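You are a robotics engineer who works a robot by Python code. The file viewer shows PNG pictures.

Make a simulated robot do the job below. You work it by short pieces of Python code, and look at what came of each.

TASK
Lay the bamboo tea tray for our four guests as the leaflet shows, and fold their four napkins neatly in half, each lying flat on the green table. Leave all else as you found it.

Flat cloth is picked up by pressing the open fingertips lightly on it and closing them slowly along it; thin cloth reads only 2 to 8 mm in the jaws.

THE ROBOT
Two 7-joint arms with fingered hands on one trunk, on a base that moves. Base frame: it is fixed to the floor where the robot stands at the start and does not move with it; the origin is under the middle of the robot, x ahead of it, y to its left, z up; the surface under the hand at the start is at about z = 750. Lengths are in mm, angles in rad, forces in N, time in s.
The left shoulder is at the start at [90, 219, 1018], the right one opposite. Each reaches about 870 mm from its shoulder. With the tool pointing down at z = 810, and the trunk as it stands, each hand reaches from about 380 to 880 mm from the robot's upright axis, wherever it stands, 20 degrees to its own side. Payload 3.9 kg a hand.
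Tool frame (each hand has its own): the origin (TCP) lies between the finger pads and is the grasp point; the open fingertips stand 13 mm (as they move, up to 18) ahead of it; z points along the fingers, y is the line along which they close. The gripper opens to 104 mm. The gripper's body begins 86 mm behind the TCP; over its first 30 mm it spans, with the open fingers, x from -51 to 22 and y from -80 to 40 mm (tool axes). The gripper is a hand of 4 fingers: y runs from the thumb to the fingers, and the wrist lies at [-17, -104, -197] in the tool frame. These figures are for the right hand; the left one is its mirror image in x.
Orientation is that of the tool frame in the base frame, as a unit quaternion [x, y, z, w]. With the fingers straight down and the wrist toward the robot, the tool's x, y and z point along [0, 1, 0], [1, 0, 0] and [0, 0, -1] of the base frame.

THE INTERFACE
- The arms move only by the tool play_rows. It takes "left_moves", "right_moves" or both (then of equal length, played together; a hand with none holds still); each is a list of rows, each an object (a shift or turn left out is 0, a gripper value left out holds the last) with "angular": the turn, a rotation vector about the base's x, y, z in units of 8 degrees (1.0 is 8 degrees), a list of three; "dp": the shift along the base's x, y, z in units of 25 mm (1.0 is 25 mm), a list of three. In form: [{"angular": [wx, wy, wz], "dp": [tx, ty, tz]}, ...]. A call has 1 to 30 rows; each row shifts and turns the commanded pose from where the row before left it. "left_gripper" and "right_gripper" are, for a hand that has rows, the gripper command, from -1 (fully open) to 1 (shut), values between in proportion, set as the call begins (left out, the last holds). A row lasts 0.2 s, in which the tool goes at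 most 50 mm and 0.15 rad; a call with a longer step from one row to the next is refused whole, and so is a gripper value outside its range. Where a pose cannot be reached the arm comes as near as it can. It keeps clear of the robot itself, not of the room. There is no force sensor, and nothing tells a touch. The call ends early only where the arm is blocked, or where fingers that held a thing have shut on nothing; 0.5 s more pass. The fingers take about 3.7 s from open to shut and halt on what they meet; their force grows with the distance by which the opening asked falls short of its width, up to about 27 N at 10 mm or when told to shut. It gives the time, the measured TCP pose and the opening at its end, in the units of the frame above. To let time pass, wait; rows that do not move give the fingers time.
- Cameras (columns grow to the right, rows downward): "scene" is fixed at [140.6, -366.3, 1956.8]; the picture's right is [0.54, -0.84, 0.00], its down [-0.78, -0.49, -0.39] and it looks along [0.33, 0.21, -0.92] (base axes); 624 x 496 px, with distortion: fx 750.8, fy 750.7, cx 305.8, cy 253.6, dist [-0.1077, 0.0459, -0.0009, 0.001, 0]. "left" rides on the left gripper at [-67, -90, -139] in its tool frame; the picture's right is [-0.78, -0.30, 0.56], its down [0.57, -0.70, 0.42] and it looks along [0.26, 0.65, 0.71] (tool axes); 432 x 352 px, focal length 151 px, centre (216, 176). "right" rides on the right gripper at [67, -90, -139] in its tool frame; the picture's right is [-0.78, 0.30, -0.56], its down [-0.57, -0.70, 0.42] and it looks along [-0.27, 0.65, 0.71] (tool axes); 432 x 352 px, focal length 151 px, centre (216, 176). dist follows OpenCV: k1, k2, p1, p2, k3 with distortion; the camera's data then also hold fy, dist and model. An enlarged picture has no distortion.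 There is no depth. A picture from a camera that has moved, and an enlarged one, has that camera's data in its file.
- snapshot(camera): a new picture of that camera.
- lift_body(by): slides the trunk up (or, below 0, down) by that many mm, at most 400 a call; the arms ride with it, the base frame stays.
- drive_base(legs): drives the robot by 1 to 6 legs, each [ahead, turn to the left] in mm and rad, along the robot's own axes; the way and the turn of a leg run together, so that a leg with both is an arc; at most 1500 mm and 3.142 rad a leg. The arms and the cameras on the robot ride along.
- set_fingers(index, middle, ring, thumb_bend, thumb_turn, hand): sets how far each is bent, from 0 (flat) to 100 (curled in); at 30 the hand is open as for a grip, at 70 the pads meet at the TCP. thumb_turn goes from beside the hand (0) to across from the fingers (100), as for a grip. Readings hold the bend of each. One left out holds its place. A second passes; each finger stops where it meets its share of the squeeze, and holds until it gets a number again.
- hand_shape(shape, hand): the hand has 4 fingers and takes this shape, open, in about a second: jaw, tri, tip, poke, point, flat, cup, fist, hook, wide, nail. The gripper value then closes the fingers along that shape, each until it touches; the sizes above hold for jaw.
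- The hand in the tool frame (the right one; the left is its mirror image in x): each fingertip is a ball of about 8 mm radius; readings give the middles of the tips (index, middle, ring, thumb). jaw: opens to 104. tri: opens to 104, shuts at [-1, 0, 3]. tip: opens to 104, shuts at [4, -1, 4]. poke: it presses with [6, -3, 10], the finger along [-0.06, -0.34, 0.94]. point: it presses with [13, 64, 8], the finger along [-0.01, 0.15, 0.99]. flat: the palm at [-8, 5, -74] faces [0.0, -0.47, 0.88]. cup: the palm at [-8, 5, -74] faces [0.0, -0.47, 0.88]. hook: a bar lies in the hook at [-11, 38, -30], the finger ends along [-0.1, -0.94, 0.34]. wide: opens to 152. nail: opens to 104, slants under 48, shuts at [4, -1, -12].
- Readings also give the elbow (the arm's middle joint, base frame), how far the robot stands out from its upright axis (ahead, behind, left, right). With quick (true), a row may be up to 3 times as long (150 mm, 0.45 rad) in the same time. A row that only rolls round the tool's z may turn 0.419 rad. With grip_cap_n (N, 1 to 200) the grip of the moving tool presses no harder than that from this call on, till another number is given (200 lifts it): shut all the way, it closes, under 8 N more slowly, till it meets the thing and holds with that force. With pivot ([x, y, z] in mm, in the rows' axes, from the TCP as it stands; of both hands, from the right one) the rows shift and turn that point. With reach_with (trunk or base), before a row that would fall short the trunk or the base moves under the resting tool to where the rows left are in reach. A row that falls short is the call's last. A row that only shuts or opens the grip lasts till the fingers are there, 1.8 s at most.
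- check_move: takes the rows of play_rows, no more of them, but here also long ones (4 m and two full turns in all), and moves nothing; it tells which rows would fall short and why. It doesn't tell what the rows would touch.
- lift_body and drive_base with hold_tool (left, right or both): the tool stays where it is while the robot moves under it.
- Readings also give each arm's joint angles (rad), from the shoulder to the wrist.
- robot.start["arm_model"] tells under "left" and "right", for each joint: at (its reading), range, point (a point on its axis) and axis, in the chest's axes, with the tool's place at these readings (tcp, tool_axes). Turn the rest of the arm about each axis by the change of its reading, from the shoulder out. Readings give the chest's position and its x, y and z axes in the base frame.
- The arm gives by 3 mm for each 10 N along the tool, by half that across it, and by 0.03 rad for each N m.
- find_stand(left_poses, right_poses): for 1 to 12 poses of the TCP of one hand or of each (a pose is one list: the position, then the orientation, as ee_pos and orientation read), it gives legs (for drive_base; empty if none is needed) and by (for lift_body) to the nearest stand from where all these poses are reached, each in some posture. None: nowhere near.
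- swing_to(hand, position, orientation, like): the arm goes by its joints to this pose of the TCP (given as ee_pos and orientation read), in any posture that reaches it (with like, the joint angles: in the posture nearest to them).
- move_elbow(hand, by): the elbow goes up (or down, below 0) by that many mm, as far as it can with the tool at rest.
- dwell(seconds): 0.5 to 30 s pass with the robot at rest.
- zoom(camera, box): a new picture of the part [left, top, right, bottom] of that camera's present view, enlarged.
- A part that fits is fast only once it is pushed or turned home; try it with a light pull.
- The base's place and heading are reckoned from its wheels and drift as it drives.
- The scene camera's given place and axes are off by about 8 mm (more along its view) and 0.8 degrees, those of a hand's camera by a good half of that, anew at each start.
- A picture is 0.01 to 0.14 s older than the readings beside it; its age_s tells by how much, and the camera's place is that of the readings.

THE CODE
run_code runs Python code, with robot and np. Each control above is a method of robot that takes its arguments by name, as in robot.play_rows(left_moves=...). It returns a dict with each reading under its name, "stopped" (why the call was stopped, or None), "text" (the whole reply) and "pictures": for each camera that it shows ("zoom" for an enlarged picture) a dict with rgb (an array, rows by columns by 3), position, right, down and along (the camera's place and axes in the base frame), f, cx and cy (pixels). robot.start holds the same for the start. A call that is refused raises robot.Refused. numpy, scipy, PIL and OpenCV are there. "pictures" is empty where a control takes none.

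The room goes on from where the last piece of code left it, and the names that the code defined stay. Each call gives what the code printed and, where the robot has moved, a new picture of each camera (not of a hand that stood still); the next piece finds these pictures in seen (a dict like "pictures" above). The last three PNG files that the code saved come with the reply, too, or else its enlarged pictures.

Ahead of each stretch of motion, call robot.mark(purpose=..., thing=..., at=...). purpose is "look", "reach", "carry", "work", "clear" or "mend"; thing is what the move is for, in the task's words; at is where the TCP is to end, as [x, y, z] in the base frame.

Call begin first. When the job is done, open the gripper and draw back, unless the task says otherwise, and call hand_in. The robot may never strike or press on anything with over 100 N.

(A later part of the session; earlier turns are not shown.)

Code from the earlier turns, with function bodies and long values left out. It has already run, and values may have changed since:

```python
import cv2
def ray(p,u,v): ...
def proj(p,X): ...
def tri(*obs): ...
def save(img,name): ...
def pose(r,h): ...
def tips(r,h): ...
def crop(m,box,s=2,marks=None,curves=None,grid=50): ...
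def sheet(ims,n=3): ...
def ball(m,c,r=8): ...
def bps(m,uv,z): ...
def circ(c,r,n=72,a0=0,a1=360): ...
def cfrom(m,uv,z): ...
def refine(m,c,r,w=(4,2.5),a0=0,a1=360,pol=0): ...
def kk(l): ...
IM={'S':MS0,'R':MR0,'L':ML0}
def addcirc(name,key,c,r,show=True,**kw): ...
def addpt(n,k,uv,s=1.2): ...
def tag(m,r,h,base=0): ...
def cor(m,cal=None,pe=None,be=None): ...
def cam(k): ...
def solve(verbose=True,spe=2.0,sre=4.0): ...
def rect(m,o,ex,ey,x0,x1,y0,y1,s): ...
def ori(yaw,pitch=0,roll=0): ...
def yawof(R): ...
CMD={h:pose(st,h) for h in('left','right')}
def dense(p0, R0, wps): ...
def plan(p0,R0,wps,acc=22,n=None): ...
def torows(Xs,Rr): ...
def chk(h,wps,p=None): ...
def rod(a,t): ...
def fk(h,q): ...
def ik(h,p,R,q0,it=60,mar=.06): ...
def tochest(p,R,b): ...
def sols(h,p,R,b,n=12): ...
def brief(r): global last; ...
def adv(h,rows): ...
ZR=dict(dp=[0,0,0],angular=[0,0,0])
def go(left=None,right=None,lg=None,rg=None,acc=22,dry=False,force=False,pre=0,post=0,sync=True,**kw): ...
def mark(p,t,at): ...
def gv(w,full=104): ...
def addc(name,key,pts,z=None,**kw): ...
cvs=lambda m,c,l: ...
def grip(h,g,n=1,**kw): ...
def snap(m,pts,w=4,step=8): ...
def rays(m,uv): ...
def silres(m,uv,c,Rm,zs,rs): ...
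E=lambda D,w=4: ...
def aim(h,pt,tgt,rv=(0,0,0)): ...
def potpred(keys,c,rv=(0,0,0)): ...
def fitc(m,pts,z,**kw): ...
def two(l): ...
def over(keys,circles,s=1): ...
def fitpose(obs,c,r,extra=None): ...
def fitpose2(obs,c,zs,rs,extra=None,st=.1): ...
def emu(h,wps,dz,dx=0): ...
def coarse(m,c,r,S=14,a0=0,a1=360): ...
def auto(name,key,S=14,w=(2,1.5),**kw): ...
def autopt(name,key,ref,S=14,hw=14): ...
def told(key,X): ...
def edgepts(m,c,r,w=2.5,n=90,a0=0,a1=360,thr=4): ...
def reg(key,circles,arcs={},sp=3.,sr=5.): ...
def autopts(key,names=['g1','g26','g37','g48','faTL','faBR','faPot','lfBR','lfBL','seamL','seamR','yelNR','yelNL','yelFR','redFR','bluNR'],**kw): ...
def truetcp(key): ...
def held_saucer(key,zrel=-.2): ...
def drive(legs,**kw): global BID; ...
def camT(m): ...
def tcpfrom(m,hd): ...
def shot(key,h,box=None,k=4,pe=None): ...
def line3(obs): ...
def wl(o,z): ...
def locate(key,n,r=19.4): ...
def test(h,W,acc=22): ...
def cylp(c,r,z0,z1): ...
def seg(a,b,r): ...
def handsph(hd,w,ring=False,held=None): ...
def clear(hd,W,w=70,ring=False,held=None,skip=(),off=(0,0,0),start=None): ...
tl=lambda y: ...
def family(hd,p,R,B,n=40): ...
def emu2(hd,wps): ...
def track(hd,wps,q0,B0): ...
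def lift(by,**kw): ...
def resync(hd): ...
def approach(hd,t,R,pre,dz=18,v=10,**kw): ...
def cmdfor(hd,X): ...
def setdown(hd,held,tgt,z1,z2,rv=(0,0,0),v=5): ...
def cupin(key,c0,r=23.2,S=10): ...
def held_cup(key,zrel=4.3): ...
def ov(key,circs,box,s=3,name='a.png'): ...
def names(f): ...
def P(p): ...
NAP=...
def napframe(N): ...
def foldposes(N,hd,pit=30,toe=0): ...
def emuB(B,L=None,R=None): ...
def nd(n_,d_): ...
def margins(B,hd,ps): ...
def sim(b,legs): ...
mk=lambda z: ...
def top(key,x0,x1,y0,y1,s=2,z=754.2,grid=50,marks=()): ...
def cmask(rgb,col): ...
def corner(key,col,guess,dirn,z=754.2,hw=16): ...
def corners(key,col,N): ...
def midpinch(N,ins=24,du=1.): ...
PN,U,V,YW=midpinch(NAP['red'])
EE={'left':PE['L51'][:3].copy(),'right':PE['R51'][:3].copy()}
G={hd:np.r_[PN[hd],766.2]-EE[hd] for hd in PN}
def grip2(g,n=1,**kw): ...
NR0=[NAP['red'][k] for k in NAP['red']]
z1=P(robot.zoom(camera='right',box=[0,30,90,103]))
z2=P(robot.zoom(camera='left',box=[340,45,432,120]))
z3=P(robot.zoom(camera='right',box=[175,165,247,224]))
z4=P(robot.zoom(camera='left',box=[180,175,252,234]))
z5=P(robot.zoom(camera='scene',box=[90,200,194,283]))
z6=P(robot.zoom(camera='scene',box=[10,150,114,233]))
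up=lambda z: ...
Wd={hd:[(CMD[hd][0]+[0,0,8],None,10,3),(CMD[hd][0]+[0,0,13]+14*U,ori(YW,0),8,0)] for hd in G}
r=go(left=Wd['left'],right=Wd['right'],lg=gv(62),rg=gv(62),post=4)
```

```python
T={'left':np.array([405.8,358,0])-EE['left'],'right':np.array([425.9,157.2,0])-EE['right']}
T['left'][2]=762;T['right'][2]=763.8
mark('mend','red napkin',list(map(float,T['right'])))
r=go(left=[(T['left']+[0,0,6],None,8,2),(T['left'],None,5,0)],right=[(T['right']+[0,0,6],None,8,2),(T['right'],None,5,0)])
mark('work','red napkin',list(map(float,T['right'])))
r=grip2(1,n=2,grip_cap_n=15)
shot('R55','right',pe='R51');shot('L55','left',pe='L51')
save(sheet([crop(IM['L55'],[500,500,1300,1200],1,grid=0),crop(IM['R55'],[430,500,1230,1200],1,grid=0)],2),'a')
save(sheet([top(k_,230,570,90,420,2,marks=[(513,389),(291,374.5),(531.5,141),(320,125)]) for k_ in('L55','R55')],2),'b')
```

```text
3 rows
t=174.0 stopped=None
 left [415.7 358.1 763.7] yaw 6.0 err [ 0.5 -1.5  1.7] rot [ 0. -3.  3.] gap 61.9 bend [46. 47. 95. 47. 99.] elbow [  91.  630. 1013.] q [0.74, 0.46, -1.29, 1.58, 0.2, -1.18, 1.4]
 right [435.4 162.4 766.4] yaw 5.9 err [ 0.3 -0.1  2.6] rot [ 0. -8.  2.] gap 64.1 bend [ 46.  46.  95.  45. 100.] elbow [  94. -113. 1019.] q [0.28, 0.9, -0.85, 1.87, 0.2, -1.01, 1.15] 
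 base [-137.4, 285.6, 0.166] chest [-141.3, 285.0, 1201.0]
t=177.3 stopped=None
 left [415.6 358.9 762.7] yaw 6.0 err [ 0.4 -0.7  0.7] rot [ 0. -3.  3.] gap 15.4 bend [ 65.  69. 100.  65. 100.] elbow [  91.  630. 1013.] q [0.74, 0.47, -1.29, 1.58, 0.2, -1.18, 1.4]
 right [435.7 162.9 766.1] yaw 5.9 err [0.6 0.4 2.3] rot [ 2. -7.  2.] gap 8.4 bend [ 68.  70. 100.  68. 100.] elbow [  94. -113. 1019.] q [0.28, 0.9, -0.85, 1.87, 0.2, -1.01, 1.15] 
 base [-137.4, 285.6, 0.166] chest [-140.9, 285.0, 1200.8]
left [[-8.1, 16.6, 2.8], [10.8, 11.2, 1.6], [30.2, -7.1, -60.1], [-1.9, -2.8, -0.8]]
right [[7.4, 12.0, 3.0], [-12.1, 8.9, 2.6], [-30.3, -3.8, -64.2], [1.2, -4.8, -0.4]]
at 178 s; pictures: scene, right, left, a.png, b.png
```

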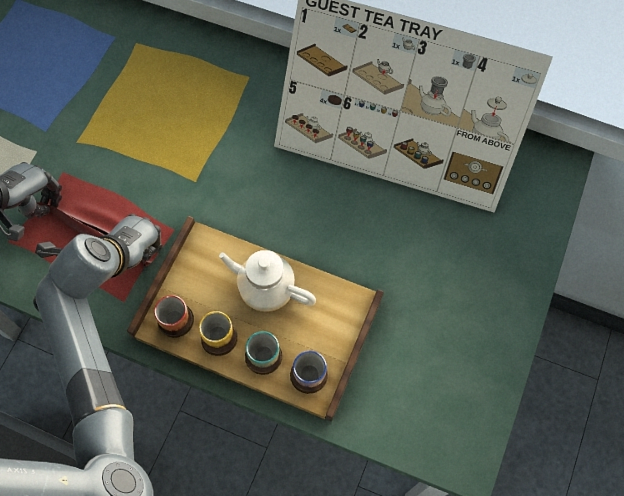

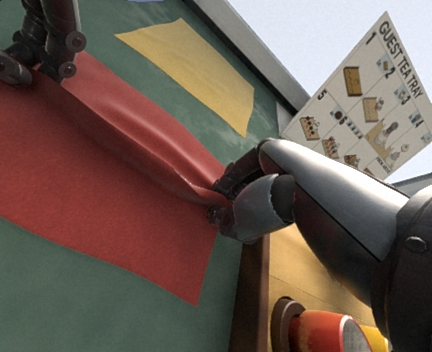

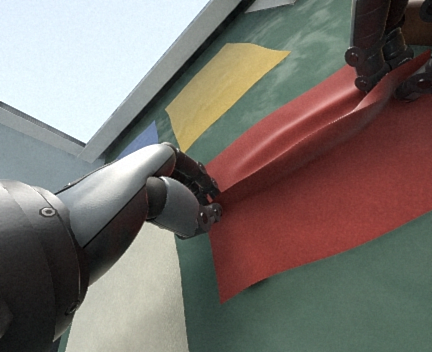

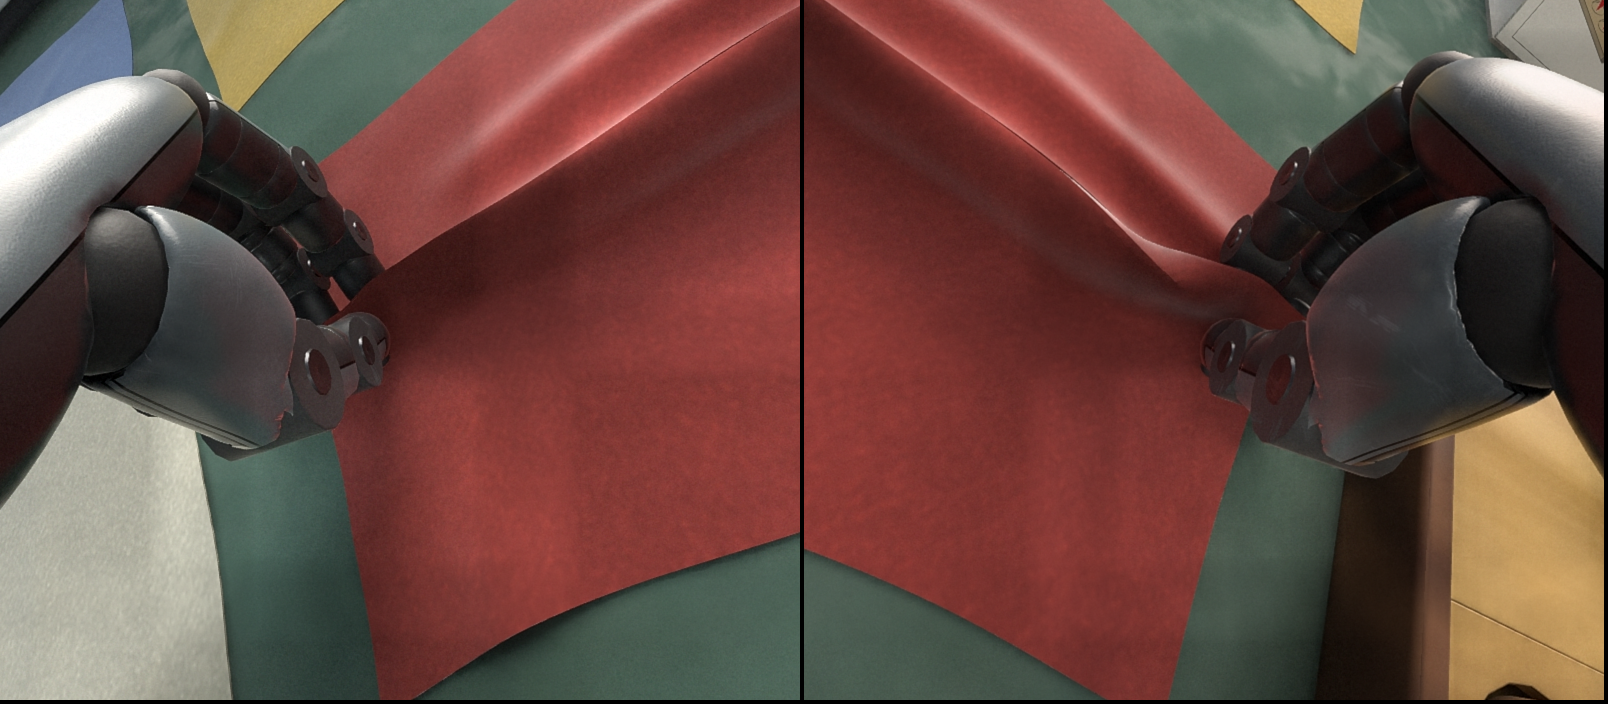

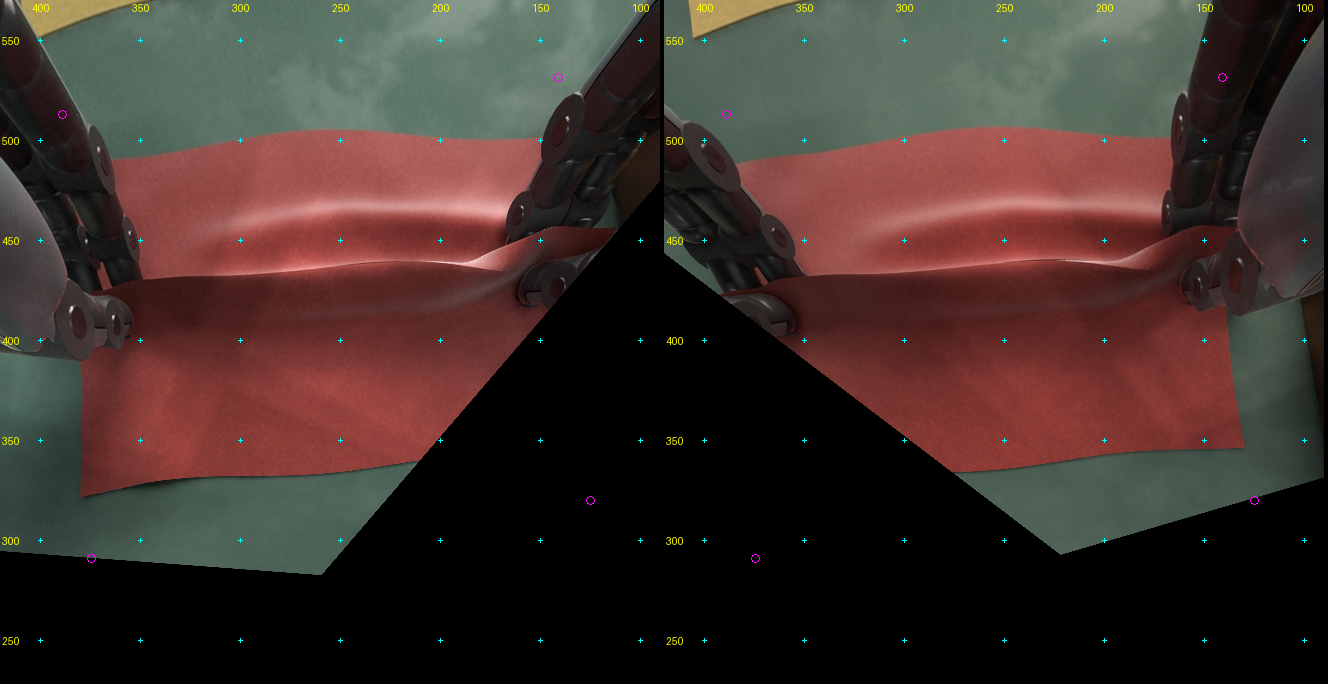

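```python
S0={hd:CMD[hd][0].copy() for hd in G}
Z=np.array([0,0,1.])
Wd={hd:[(S0[hd]+35*Z+5*U,None,14,20),(S0[hd]+100*Z+45*U,None,24,40),(S0[hd]+122*Z+95*U,None,24,0)] for hd in G}
mark('work','red napkin',list(map(float,Wd['right'][-1][0])))
r=go(left=Wd['left'],right=Wd['right'],acc=12)
for hd in G: print(hd,r[hd+'_fingertips'])
shot('R56','right',pe='R51');shot('L56','left',pe='L51');shot('S56','scene',[0,80,260,300])
save(sheet([crop(IM['L56'],[500,0,1728,1300],.75,grid=0),crop(IM['R56'],[0,0,1228,1300],.75,grid=0)],2),'a');save(IM['S56'],'b')
```

```text
10 rows
t=180.8 stopped=None
 left [509.6 368.8 882.6] yaw 5.9 err [-0.2 -0.4 -1.4] rot [1. 1. 2.] gap 10.2 bend [ 67.  69. 100.  74. 100.] elbow [ 147.  612. 1073.] q [1.0, 0.43, -1.13, 1.46, 0.49, -1.25, 1.18]
 right [529.7 171.2 884.5] yaw 5.9 err [ 0.1 -0.9 -1.3] rot [ 0. -3.  2.] gap 6.8 bend [ 68.  70. 100.  68. 100.] elbow [ 166.  -89. 1061.] q [0.59, 0.9, -0.76, 1.78, 0.54, -1.18, 0.95] 
 base [-137.4, 285.6, 0.166] chest [-140.1, 285.0, 1200.6]
right [[7.8, 11.0, 3.4], [-11.5, 7.9, 1.7], [-30.3, -3.8, -64.2], [1.2, -4.8, -0.4]]
left [[-8.2, 13.8, 3.5], [11.1, 10.9, 3.1], [29.8, -4.8, -64.2], [-0.6, -3.1, 0.3]]
at 181 s; pictures: scene, right, left, a.png, b.png
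```

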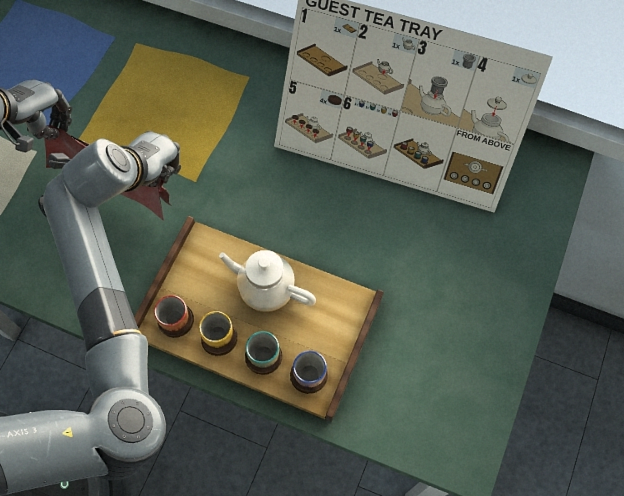

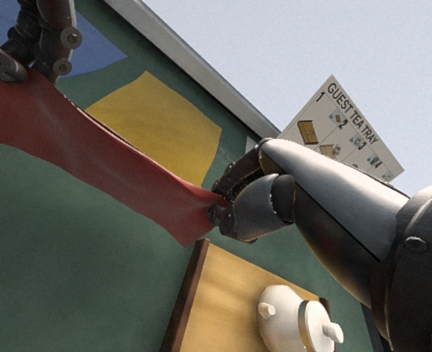

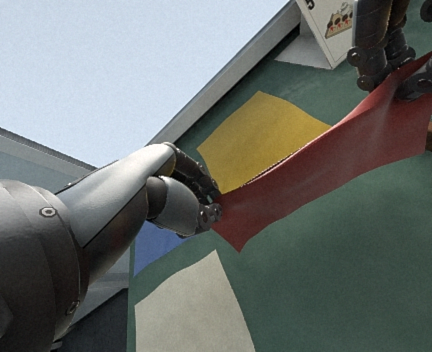

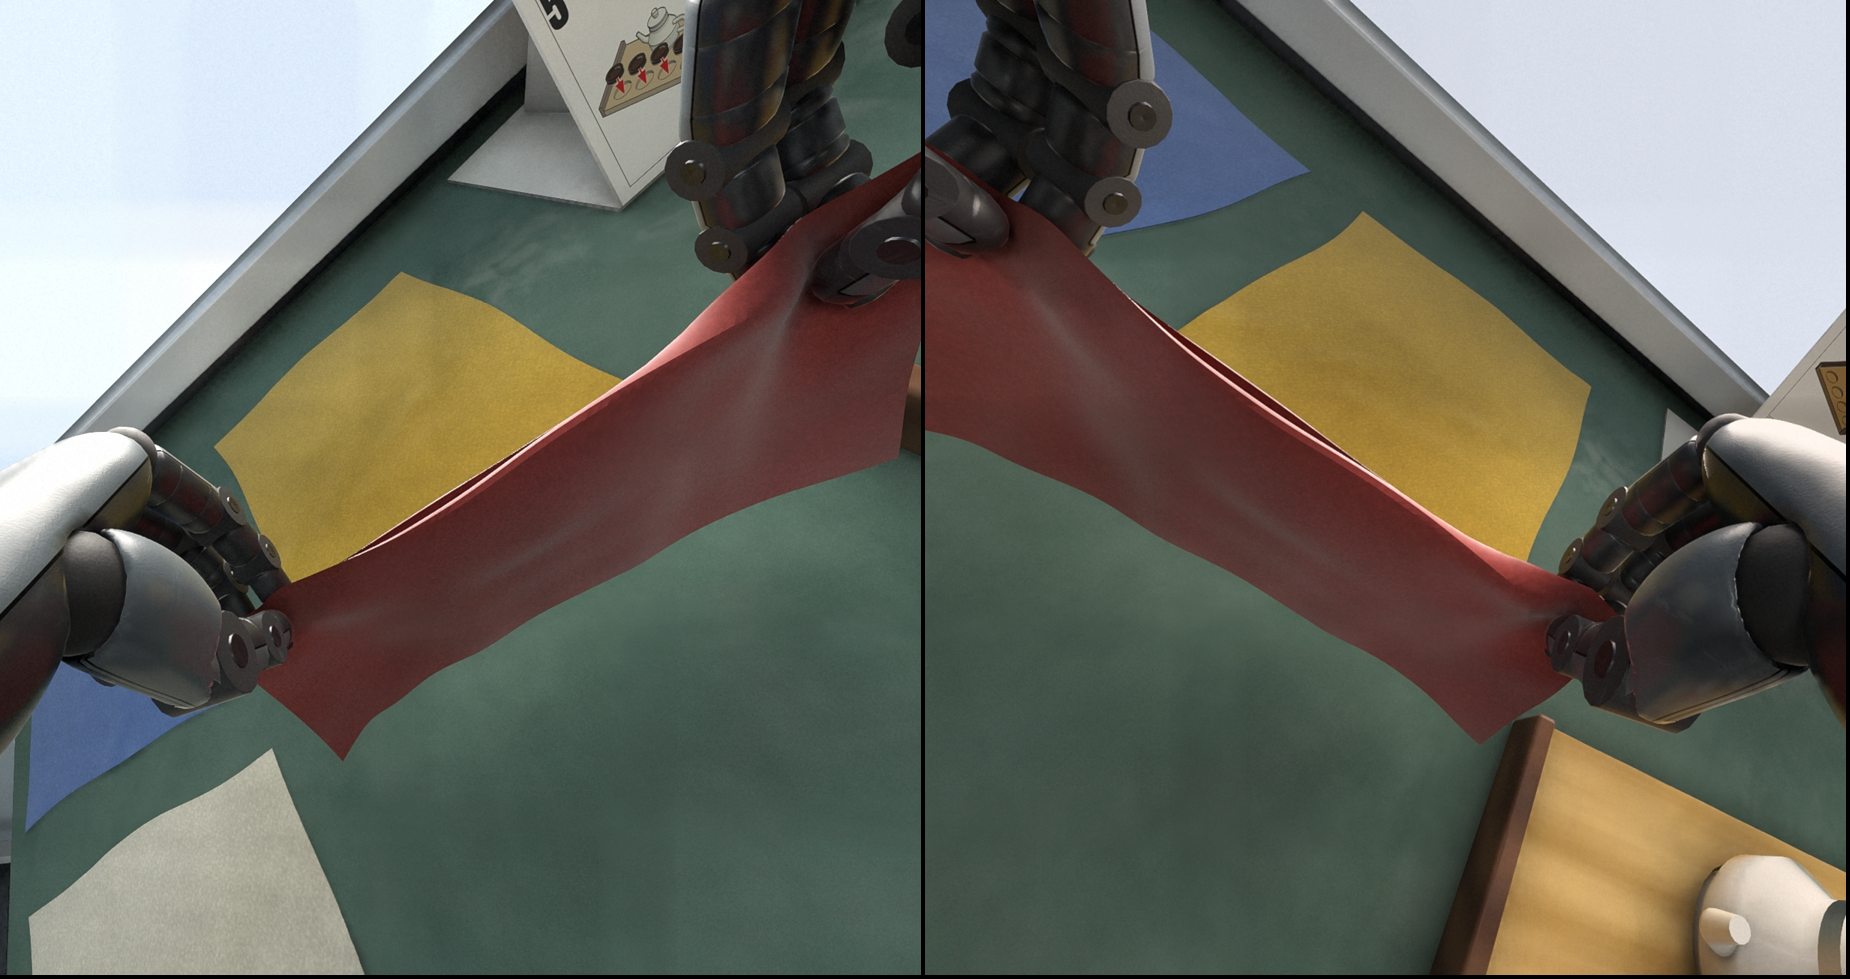

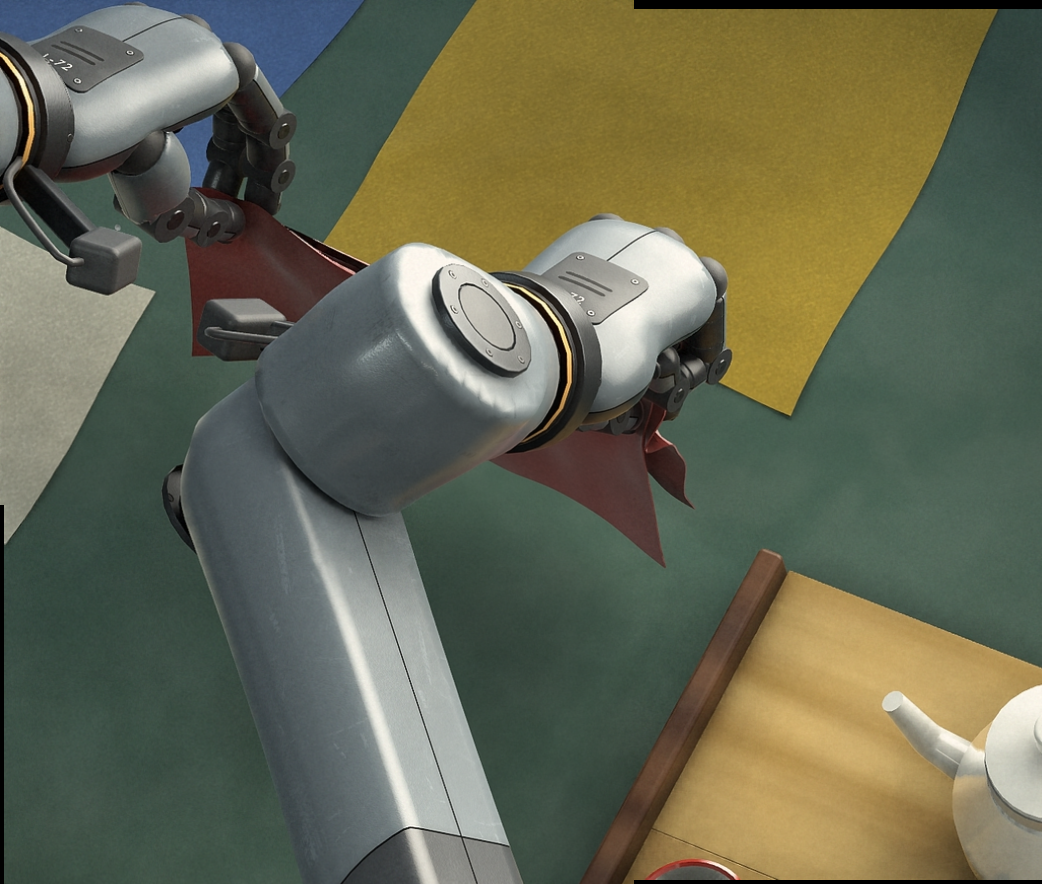

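```python
zs=[P(robot.zoom(camera='scene',box=b_)) for b_ in([120,150,224,233],[20,100,124,183])]
zs+=[P(robot.zoom(camera='right',box=[10,55,130,153])),P(robot.zoom(camera='left',box=[312,40,432,138]))]
up=lambda z,g=1.8:cv2.resize(np.clip(z['rgb'].astype(float)*g,0,255).astype(np.uint8),(864,704),interpolation=cv2.INTER_CUBIC)
save(sheet([up(z) for z in zs],2),'a')
cL,cR,cS=cam('L56'),cam('R56'),cam('S56')
print('NR',tri((cL,500+897/.75,459/.75),(cR,(1479-925)/.75,744/.75),(cS,665,567)))
print('NL',tri((cL,500+344/.75,760/.75),(cS,192,356)))
print(truetcp('L56')[0],truetcp('R56')[0])
o_,d_=ray(cS,693,507)
for z in (780,790,800,810,820): print(z,o_+d_*(z-o_[2])/d_[2])
```

```text
NR (array([493.8, 146.8, 794.8]), [1.3, 1.0, 0.5])
NL (array([464.8, 391.6, 796.7]), [0.3, 0.3])
[500.3 367.5 884.3] [520.7 165.9 885. ]
780 [529.7 160.9 780. ]
790 [526.4 156.4 790. ]
800 [523.1 152.  800. ]
810 [519.7 147.5 810. ]
820 [516.4 143.  820. ]
at 181 s; pictures: a.png
```

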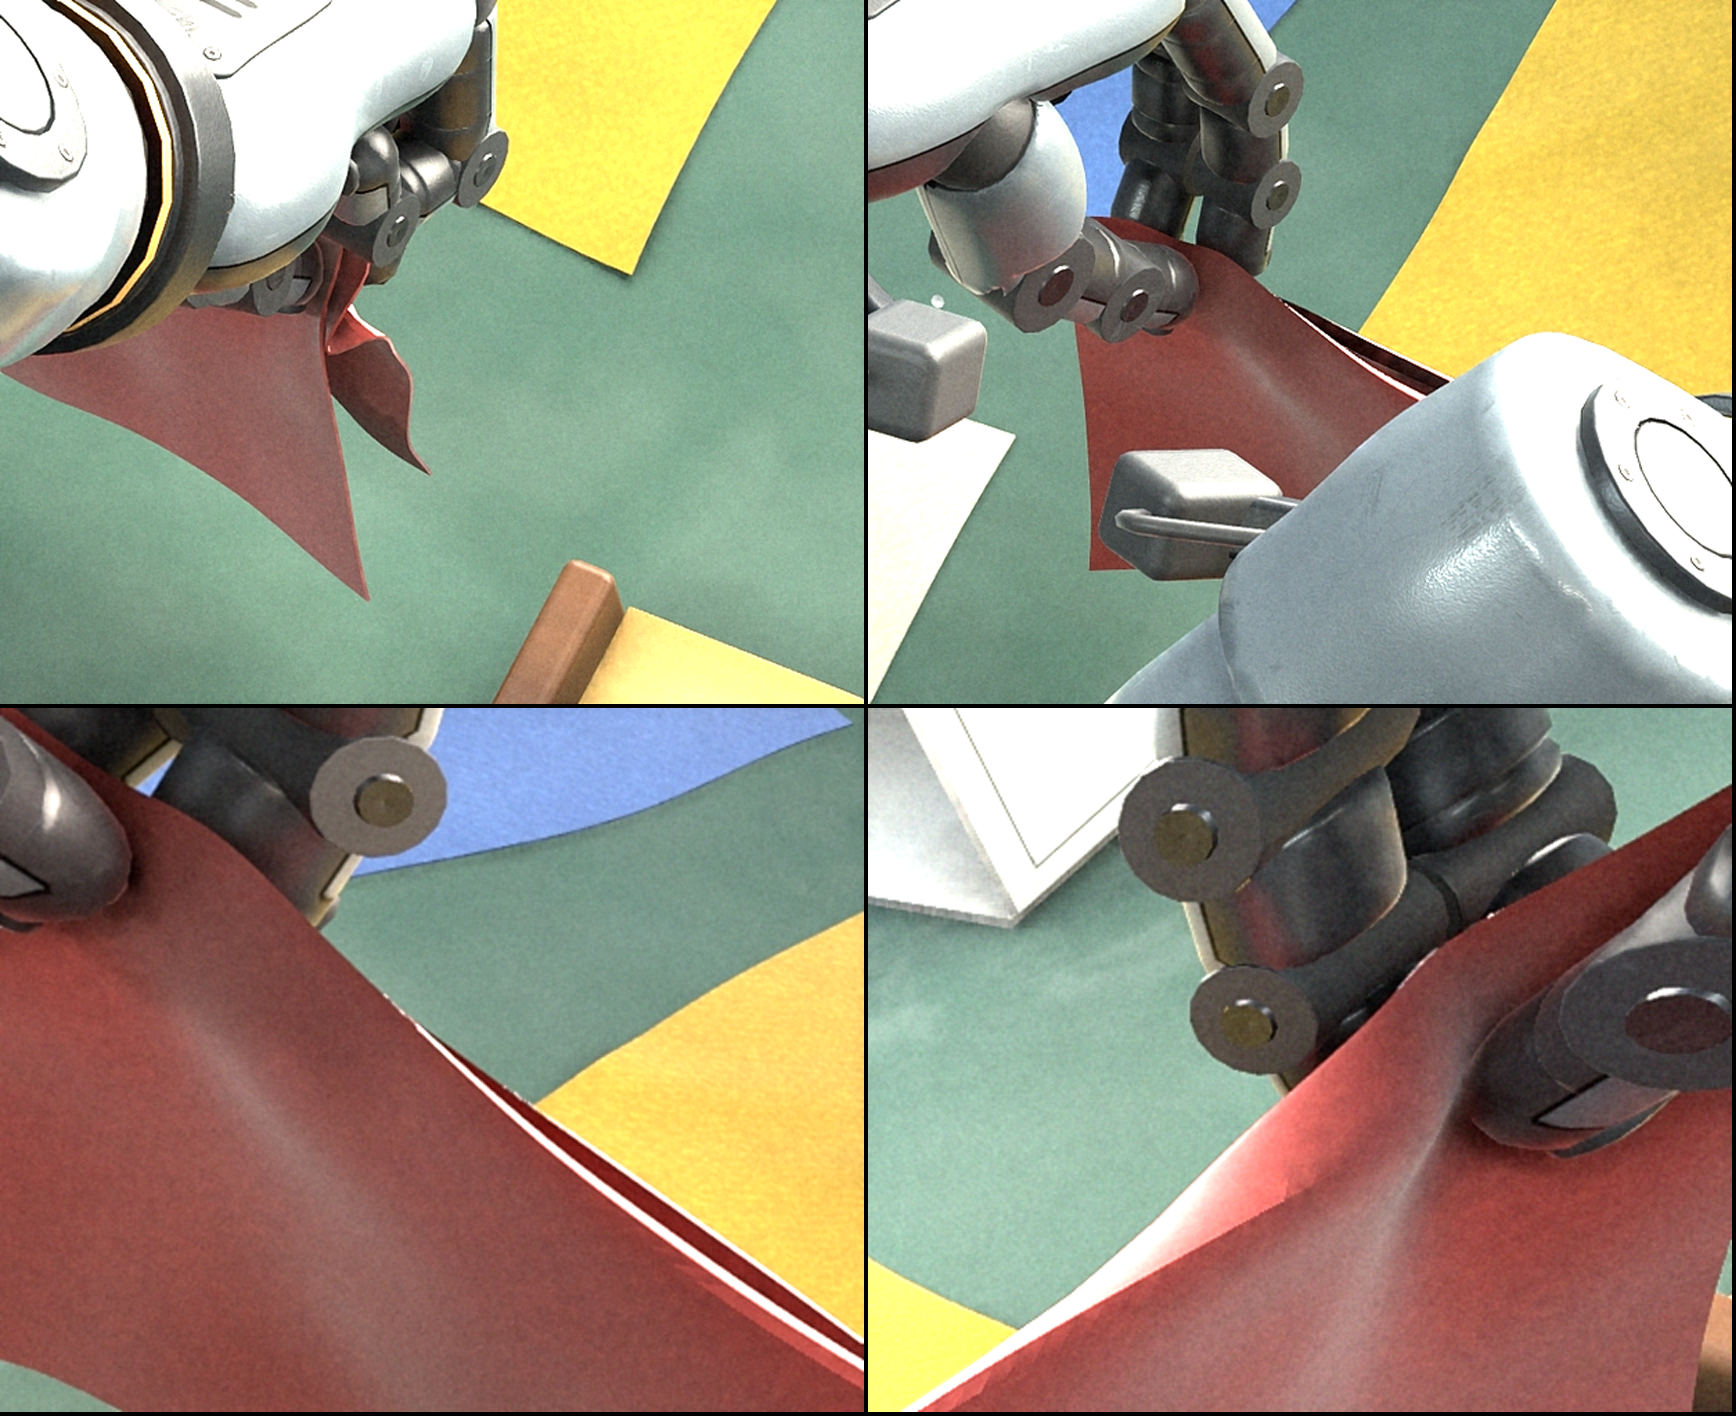

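```python
S1={hd:np.r_[CMD[hd][0][:2],0]-EE[hd][2]*Z for hd in G}
Wd={hd:[(S1[hd]+860*Z-5*U,ori(YW,24),25,12),(S1[hd]+836*Z-50*U,ori(YW,28),20,20),(S1[hd]+781*Z-132*U,ori(YW,28),18,0)] for hd in G}
mark('work','red napkin',list(map(float,Wd['right'][-1][0])))
r=go(left=Wd['left'],right=Wd['right'],acc=12)
def look(n_,col_box,pe=('L51','R51'),sb=[0,100,260,340],marks=()):
    shot('R%d'%n_,'right',pe=pe[1]);shot('L%d'%n_,'left',pe=pe[0]);shot('S%d'%n_,'scene',sb)
    save(sheet([crop(IM['L%d'%n_],[500,0,1728,1400],.7,grid=0),crop(IM['R%d'%n_],[0,0,1228,1400],.7,grid=0)],2),'a')
    save(sheet([top(k_+str(n_),*col_box,1.8,marks=marks) for k_ in 'LRS'],3),'b')
look(57,(260,560,80,420))
```

```text
15 rows
t=184.9 stopped=None
 left [378.4 355.2 777.9] yaw 5.8 err [-0.  -0.6 -1.4] rot [-5. -2. -4.] gap 10.1 bend [ 67.  69. 100.  74. 100.] elbow [ 40. 652. 986.] q [0.57, 0.54, -1.45, 1.67, -0.57, -1.2, 1.8]
 right [398.3 157.9 779.6] yaw 5.9 err [ 0.  -0.9 -0.9] rot [2. 1. 2.] gap 6.7 bend [ 68.  71. 100.  68. 100.] elbow [ -13. -120.  988.] q [-0.12, 0.82, -0.73, 1.89, -0.78, -0.75, 1.61] 
 base [-137.4, 285.6, 0.166] chest [-140.2, 284.9, 1200.5]
at 185 s; pictures: scene, right, left, a.png, b.png
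```

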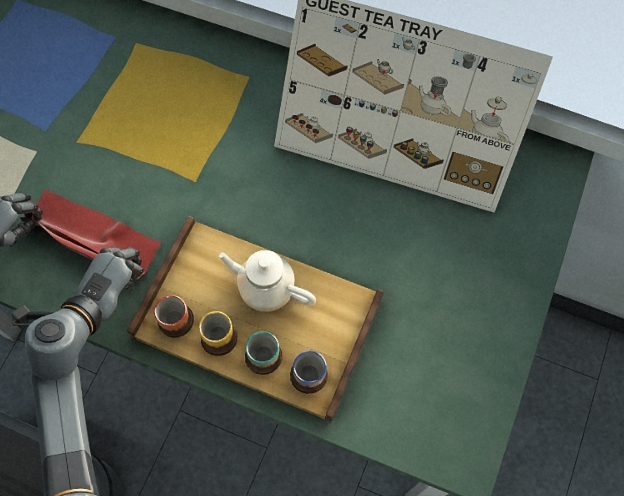

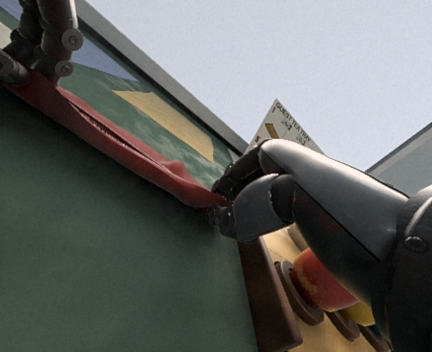

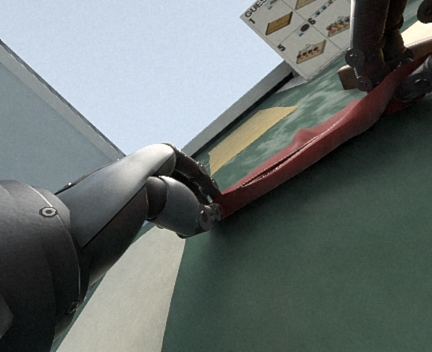

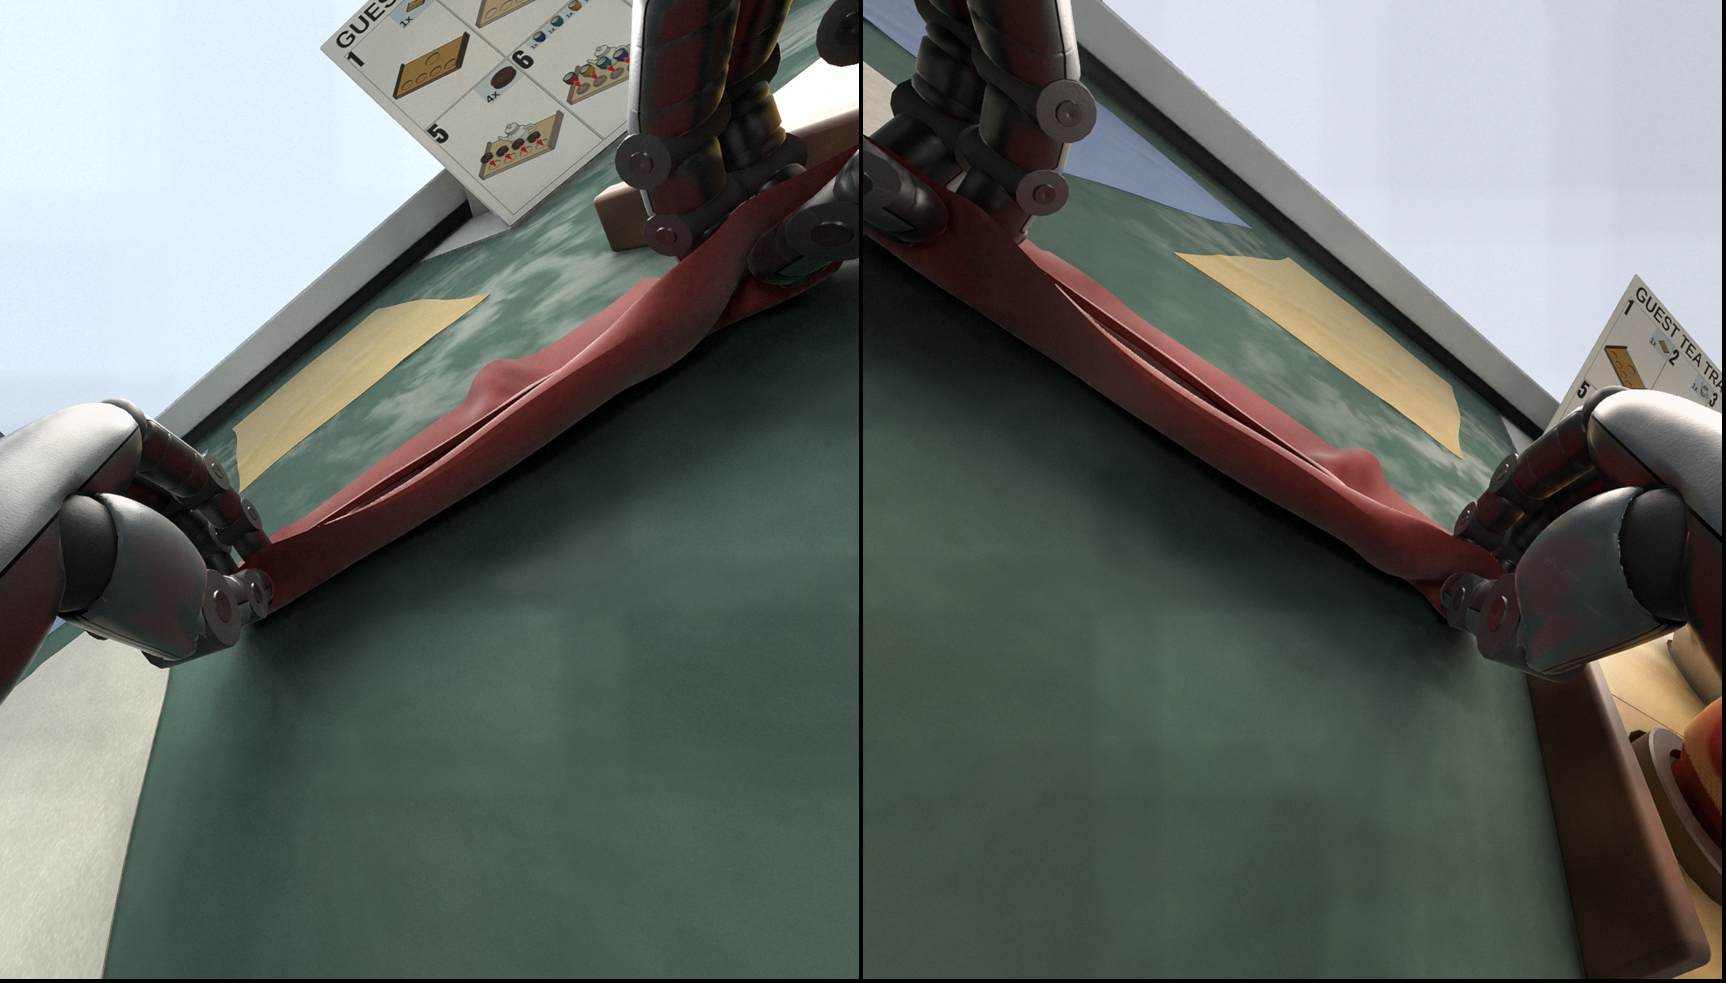

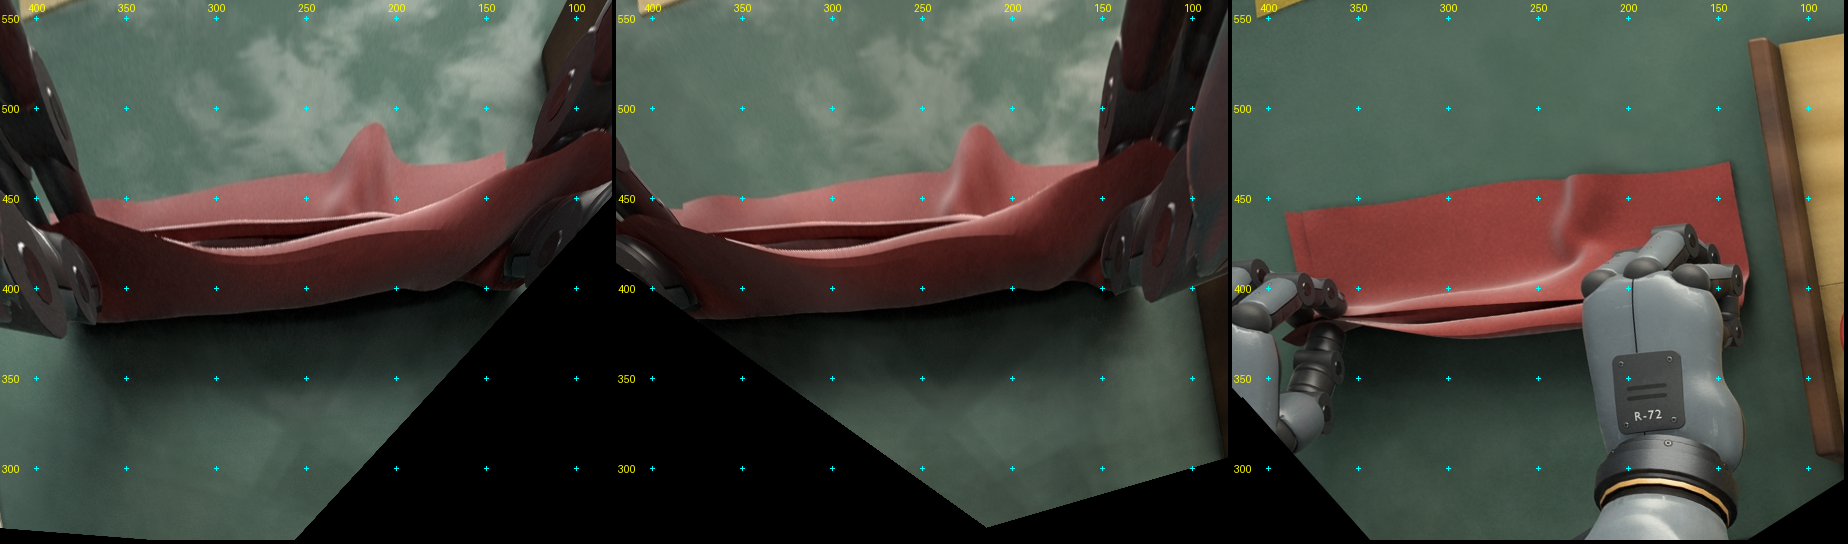

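```python
S2={hd:CMD[hd][0].copy() for hd in G}
mark('clear','red napkin',list(map(float,S2['right']-50*U+70*Z)))
r=grip2(gv(30))
Wd={hd:[(S2[hd]-45*U+8*Z,None,18,15),(S2[hd]-50*U+70*Z,ori(YW,8),30,0)] for hd in G}
r=go(left=Wd['left'],right=Wd['right'],acc=14,lg=gv(45),rg=gv(45))
look(58,(260,560,80,420))
```

```text
t=186.0 stopped=None
 left [378.5 355.1 778.1] yaw 5.7 err [ 0.1 -0.7 -1.2] rot [-3. -2. -3.] gap 28.9 bend [ 58.  59.  95.  59. 100.] elbow [ 40. 652. 986.] q [0.57, 0.54, -1.45, 1.67, -0.57, -1.2, 1.8]
 right [398.3 158.1 779.6] yaw 5.9 err [ 0.  -0.7 -0.9] rot [2. 1. 2.] gap 30.8 bend [ 58.  58.  95.  57. 100.] elbow [ -13. -120.  988.] q [-0.12, 0.82, -0.73, 1.89, -0.78, -0.75, 1.61] 
 base [-137.4, 285.6, 0.166] chest [-140.3, 285.0, 1200.5]
left [[-9.5, 23.1, 4.3], [11.1, 22.2, 3.7], [29.8, -7.5, -53.6], [0.0, -24.0, 3.1]]
right [[8.3, 23.0, 4.5], [-11.6, 22.8, 4.2], [-29.6, -5.7, -53.9], [0.1, -23.8, 2.0]]
8 rows
t=188.0 stopped=None
 left [328.2 351.3 848.1] yaw 5.8 err [-0.5  0.6 -1.2] rot [ 2. -2. -1.] gap 42.7 bend [ 53.  53.  95.  54. 100.] elbow [ 46. 666. 999.] q [0.59, 0.59, -1.28, 2.06, -0.06, -1.47, 1.44]
 right [348.9 153.9 849.5] yaw 6.1 err [ 0.3  0.2 -1. ] rot [-4. -2.  4.] gap 43.8 bend [ 53.  52.  95.  55. 100.] elbow [  19. -159. 1039.] q [-0.04, 1.05, -0.7, 2.33, -0.04, -1.14, 1.23] 
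 base [-137.5, 285.6, 0.166] chest [-140.3, 285.0, 1200.6]
at 188 s; pictures: scene, right, left, a.png, b.png
```

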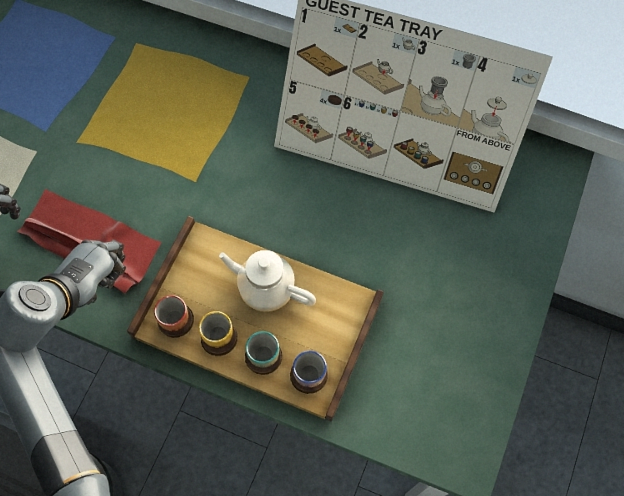

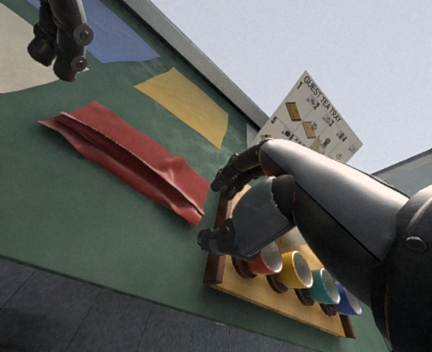

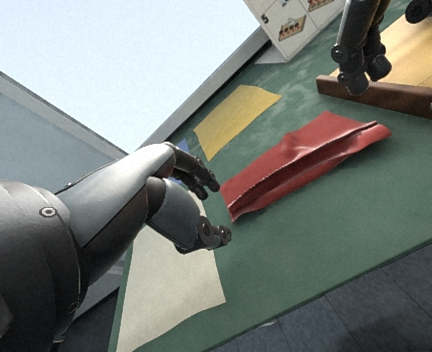

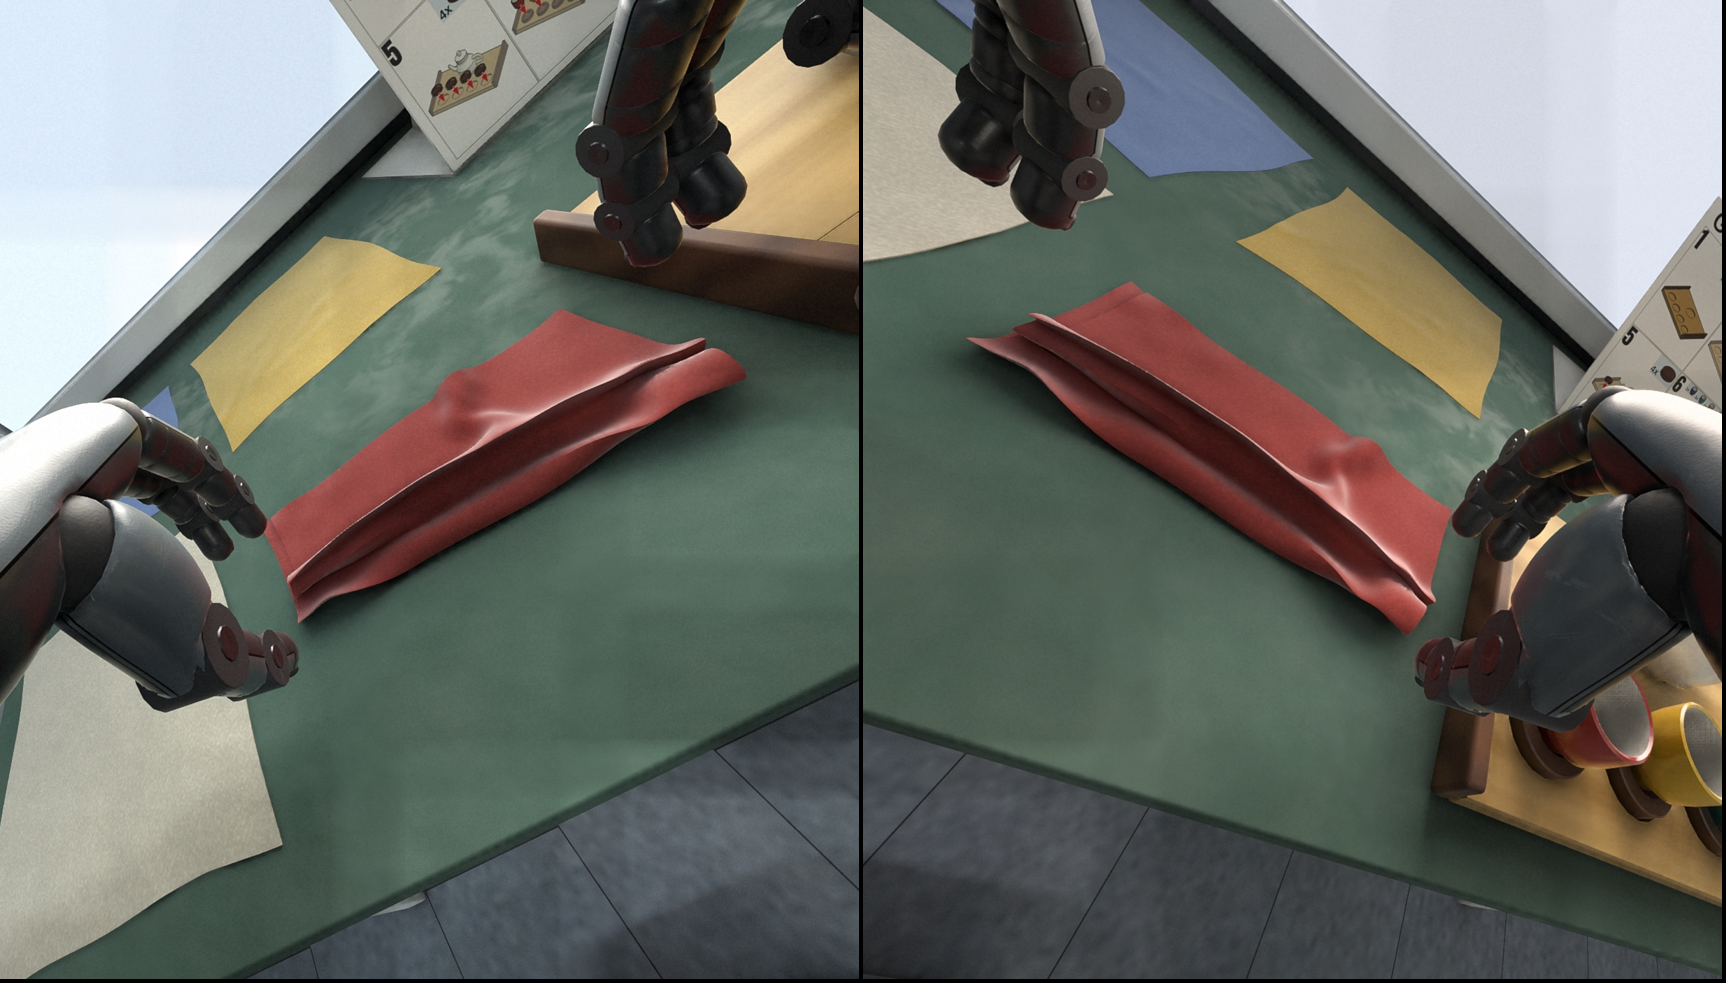

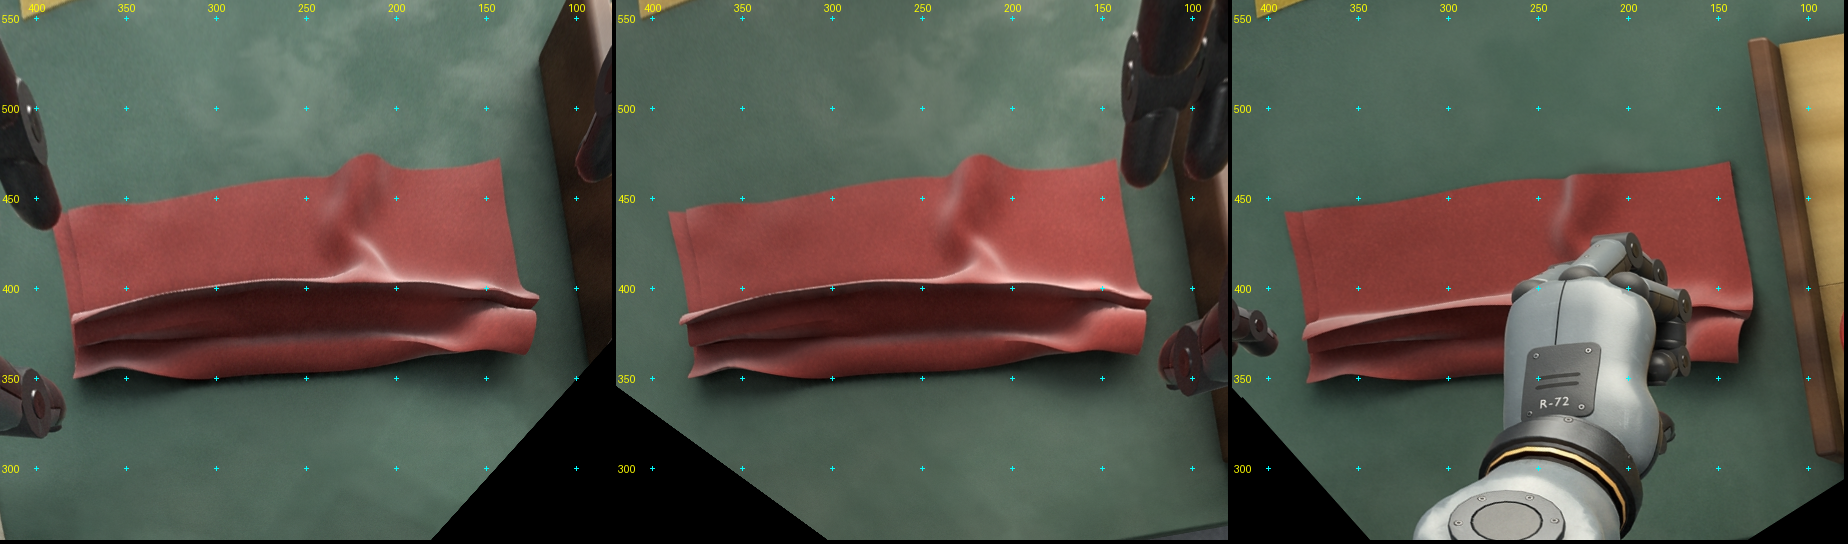

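```python
def span(th_,fi,z,pit=0):
    th_,fi=np.array(th_,float),np.array(fi,float);d_=fi-th_
    return np.r_[(th_+fi)/2,z],ori(np.degrees(np.arctan2(d_[1],d_[0])),pit),np.linalg.norm(d_)-16
A={'right':span((375,164),(434.5,177),766.0),'left':span((367.5,345),(428.5,344),765.0)}
B_={'right':span((340,160),(434.5,177),766.0),'left':span((332.5,344),(427.5,353),765.0)}
print({k:(v[0],v[2]) for k,v in A.items()},{k:(v[0],v[2]) for k,v in B_.items()})
Wa={hd:[(A[hd][0]-EE[hd]+30*Z-5*U,A[hd][1],35,15),(A[hd][0]-EE[hd]+7*Z,A[hd][1],16,3),(A[hd][0]-EE[hd],A[hd][1],5,0)] for hd in A}
Wb={hd:[(B_[hd][0]-EE[hd],B_[hd][1],3.2,0)] for hd in A}
go(left=Wa['left']+Wb['left'],right=Wa['right']+Wb['right'],dry=True)
for hd in A: print(hd,A[hd][0]+A[hd][1].apply([67 if hd=='right' else -67,-90,-139]),B_[hd][0]+B_[hd][1].apply([67 if hd=='right' else -67,-90,-139]))
zs=[P(robot.zoom(camera='right',box=[25,90,125,171])),P(robot.zoom(camera='left',box=[300,95,400,176])),P(robot.zoom(camera='left',box=[210,155,300,228])),P(robot.zoom(camera='right',box=[130,150,220,230]))]
save(sheet([up(z,1.5) for z in zs],2),'a')
```

```text
{'right': (array([404.8, 170.5, 766. ]), np.float64(44.90361237233798)), 'left': (array([398. , 344.5, 765. ]), np.float64(45.00819617067857))} {'right': (array([387.2, 168.5, 766. ]), np.float64(80.01692559127271)), 'left': (array([380. , 348.5, 765. ]), np.float64(79.42536350467836))}
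18 rows: every row is in reach
right [302.5 216.7 905. ] [286.8 218.5 905. ]
left [306.9 279.  904. ] [296.7 273.3 904. ]
at 188 s; pictures: scene, a.png
```

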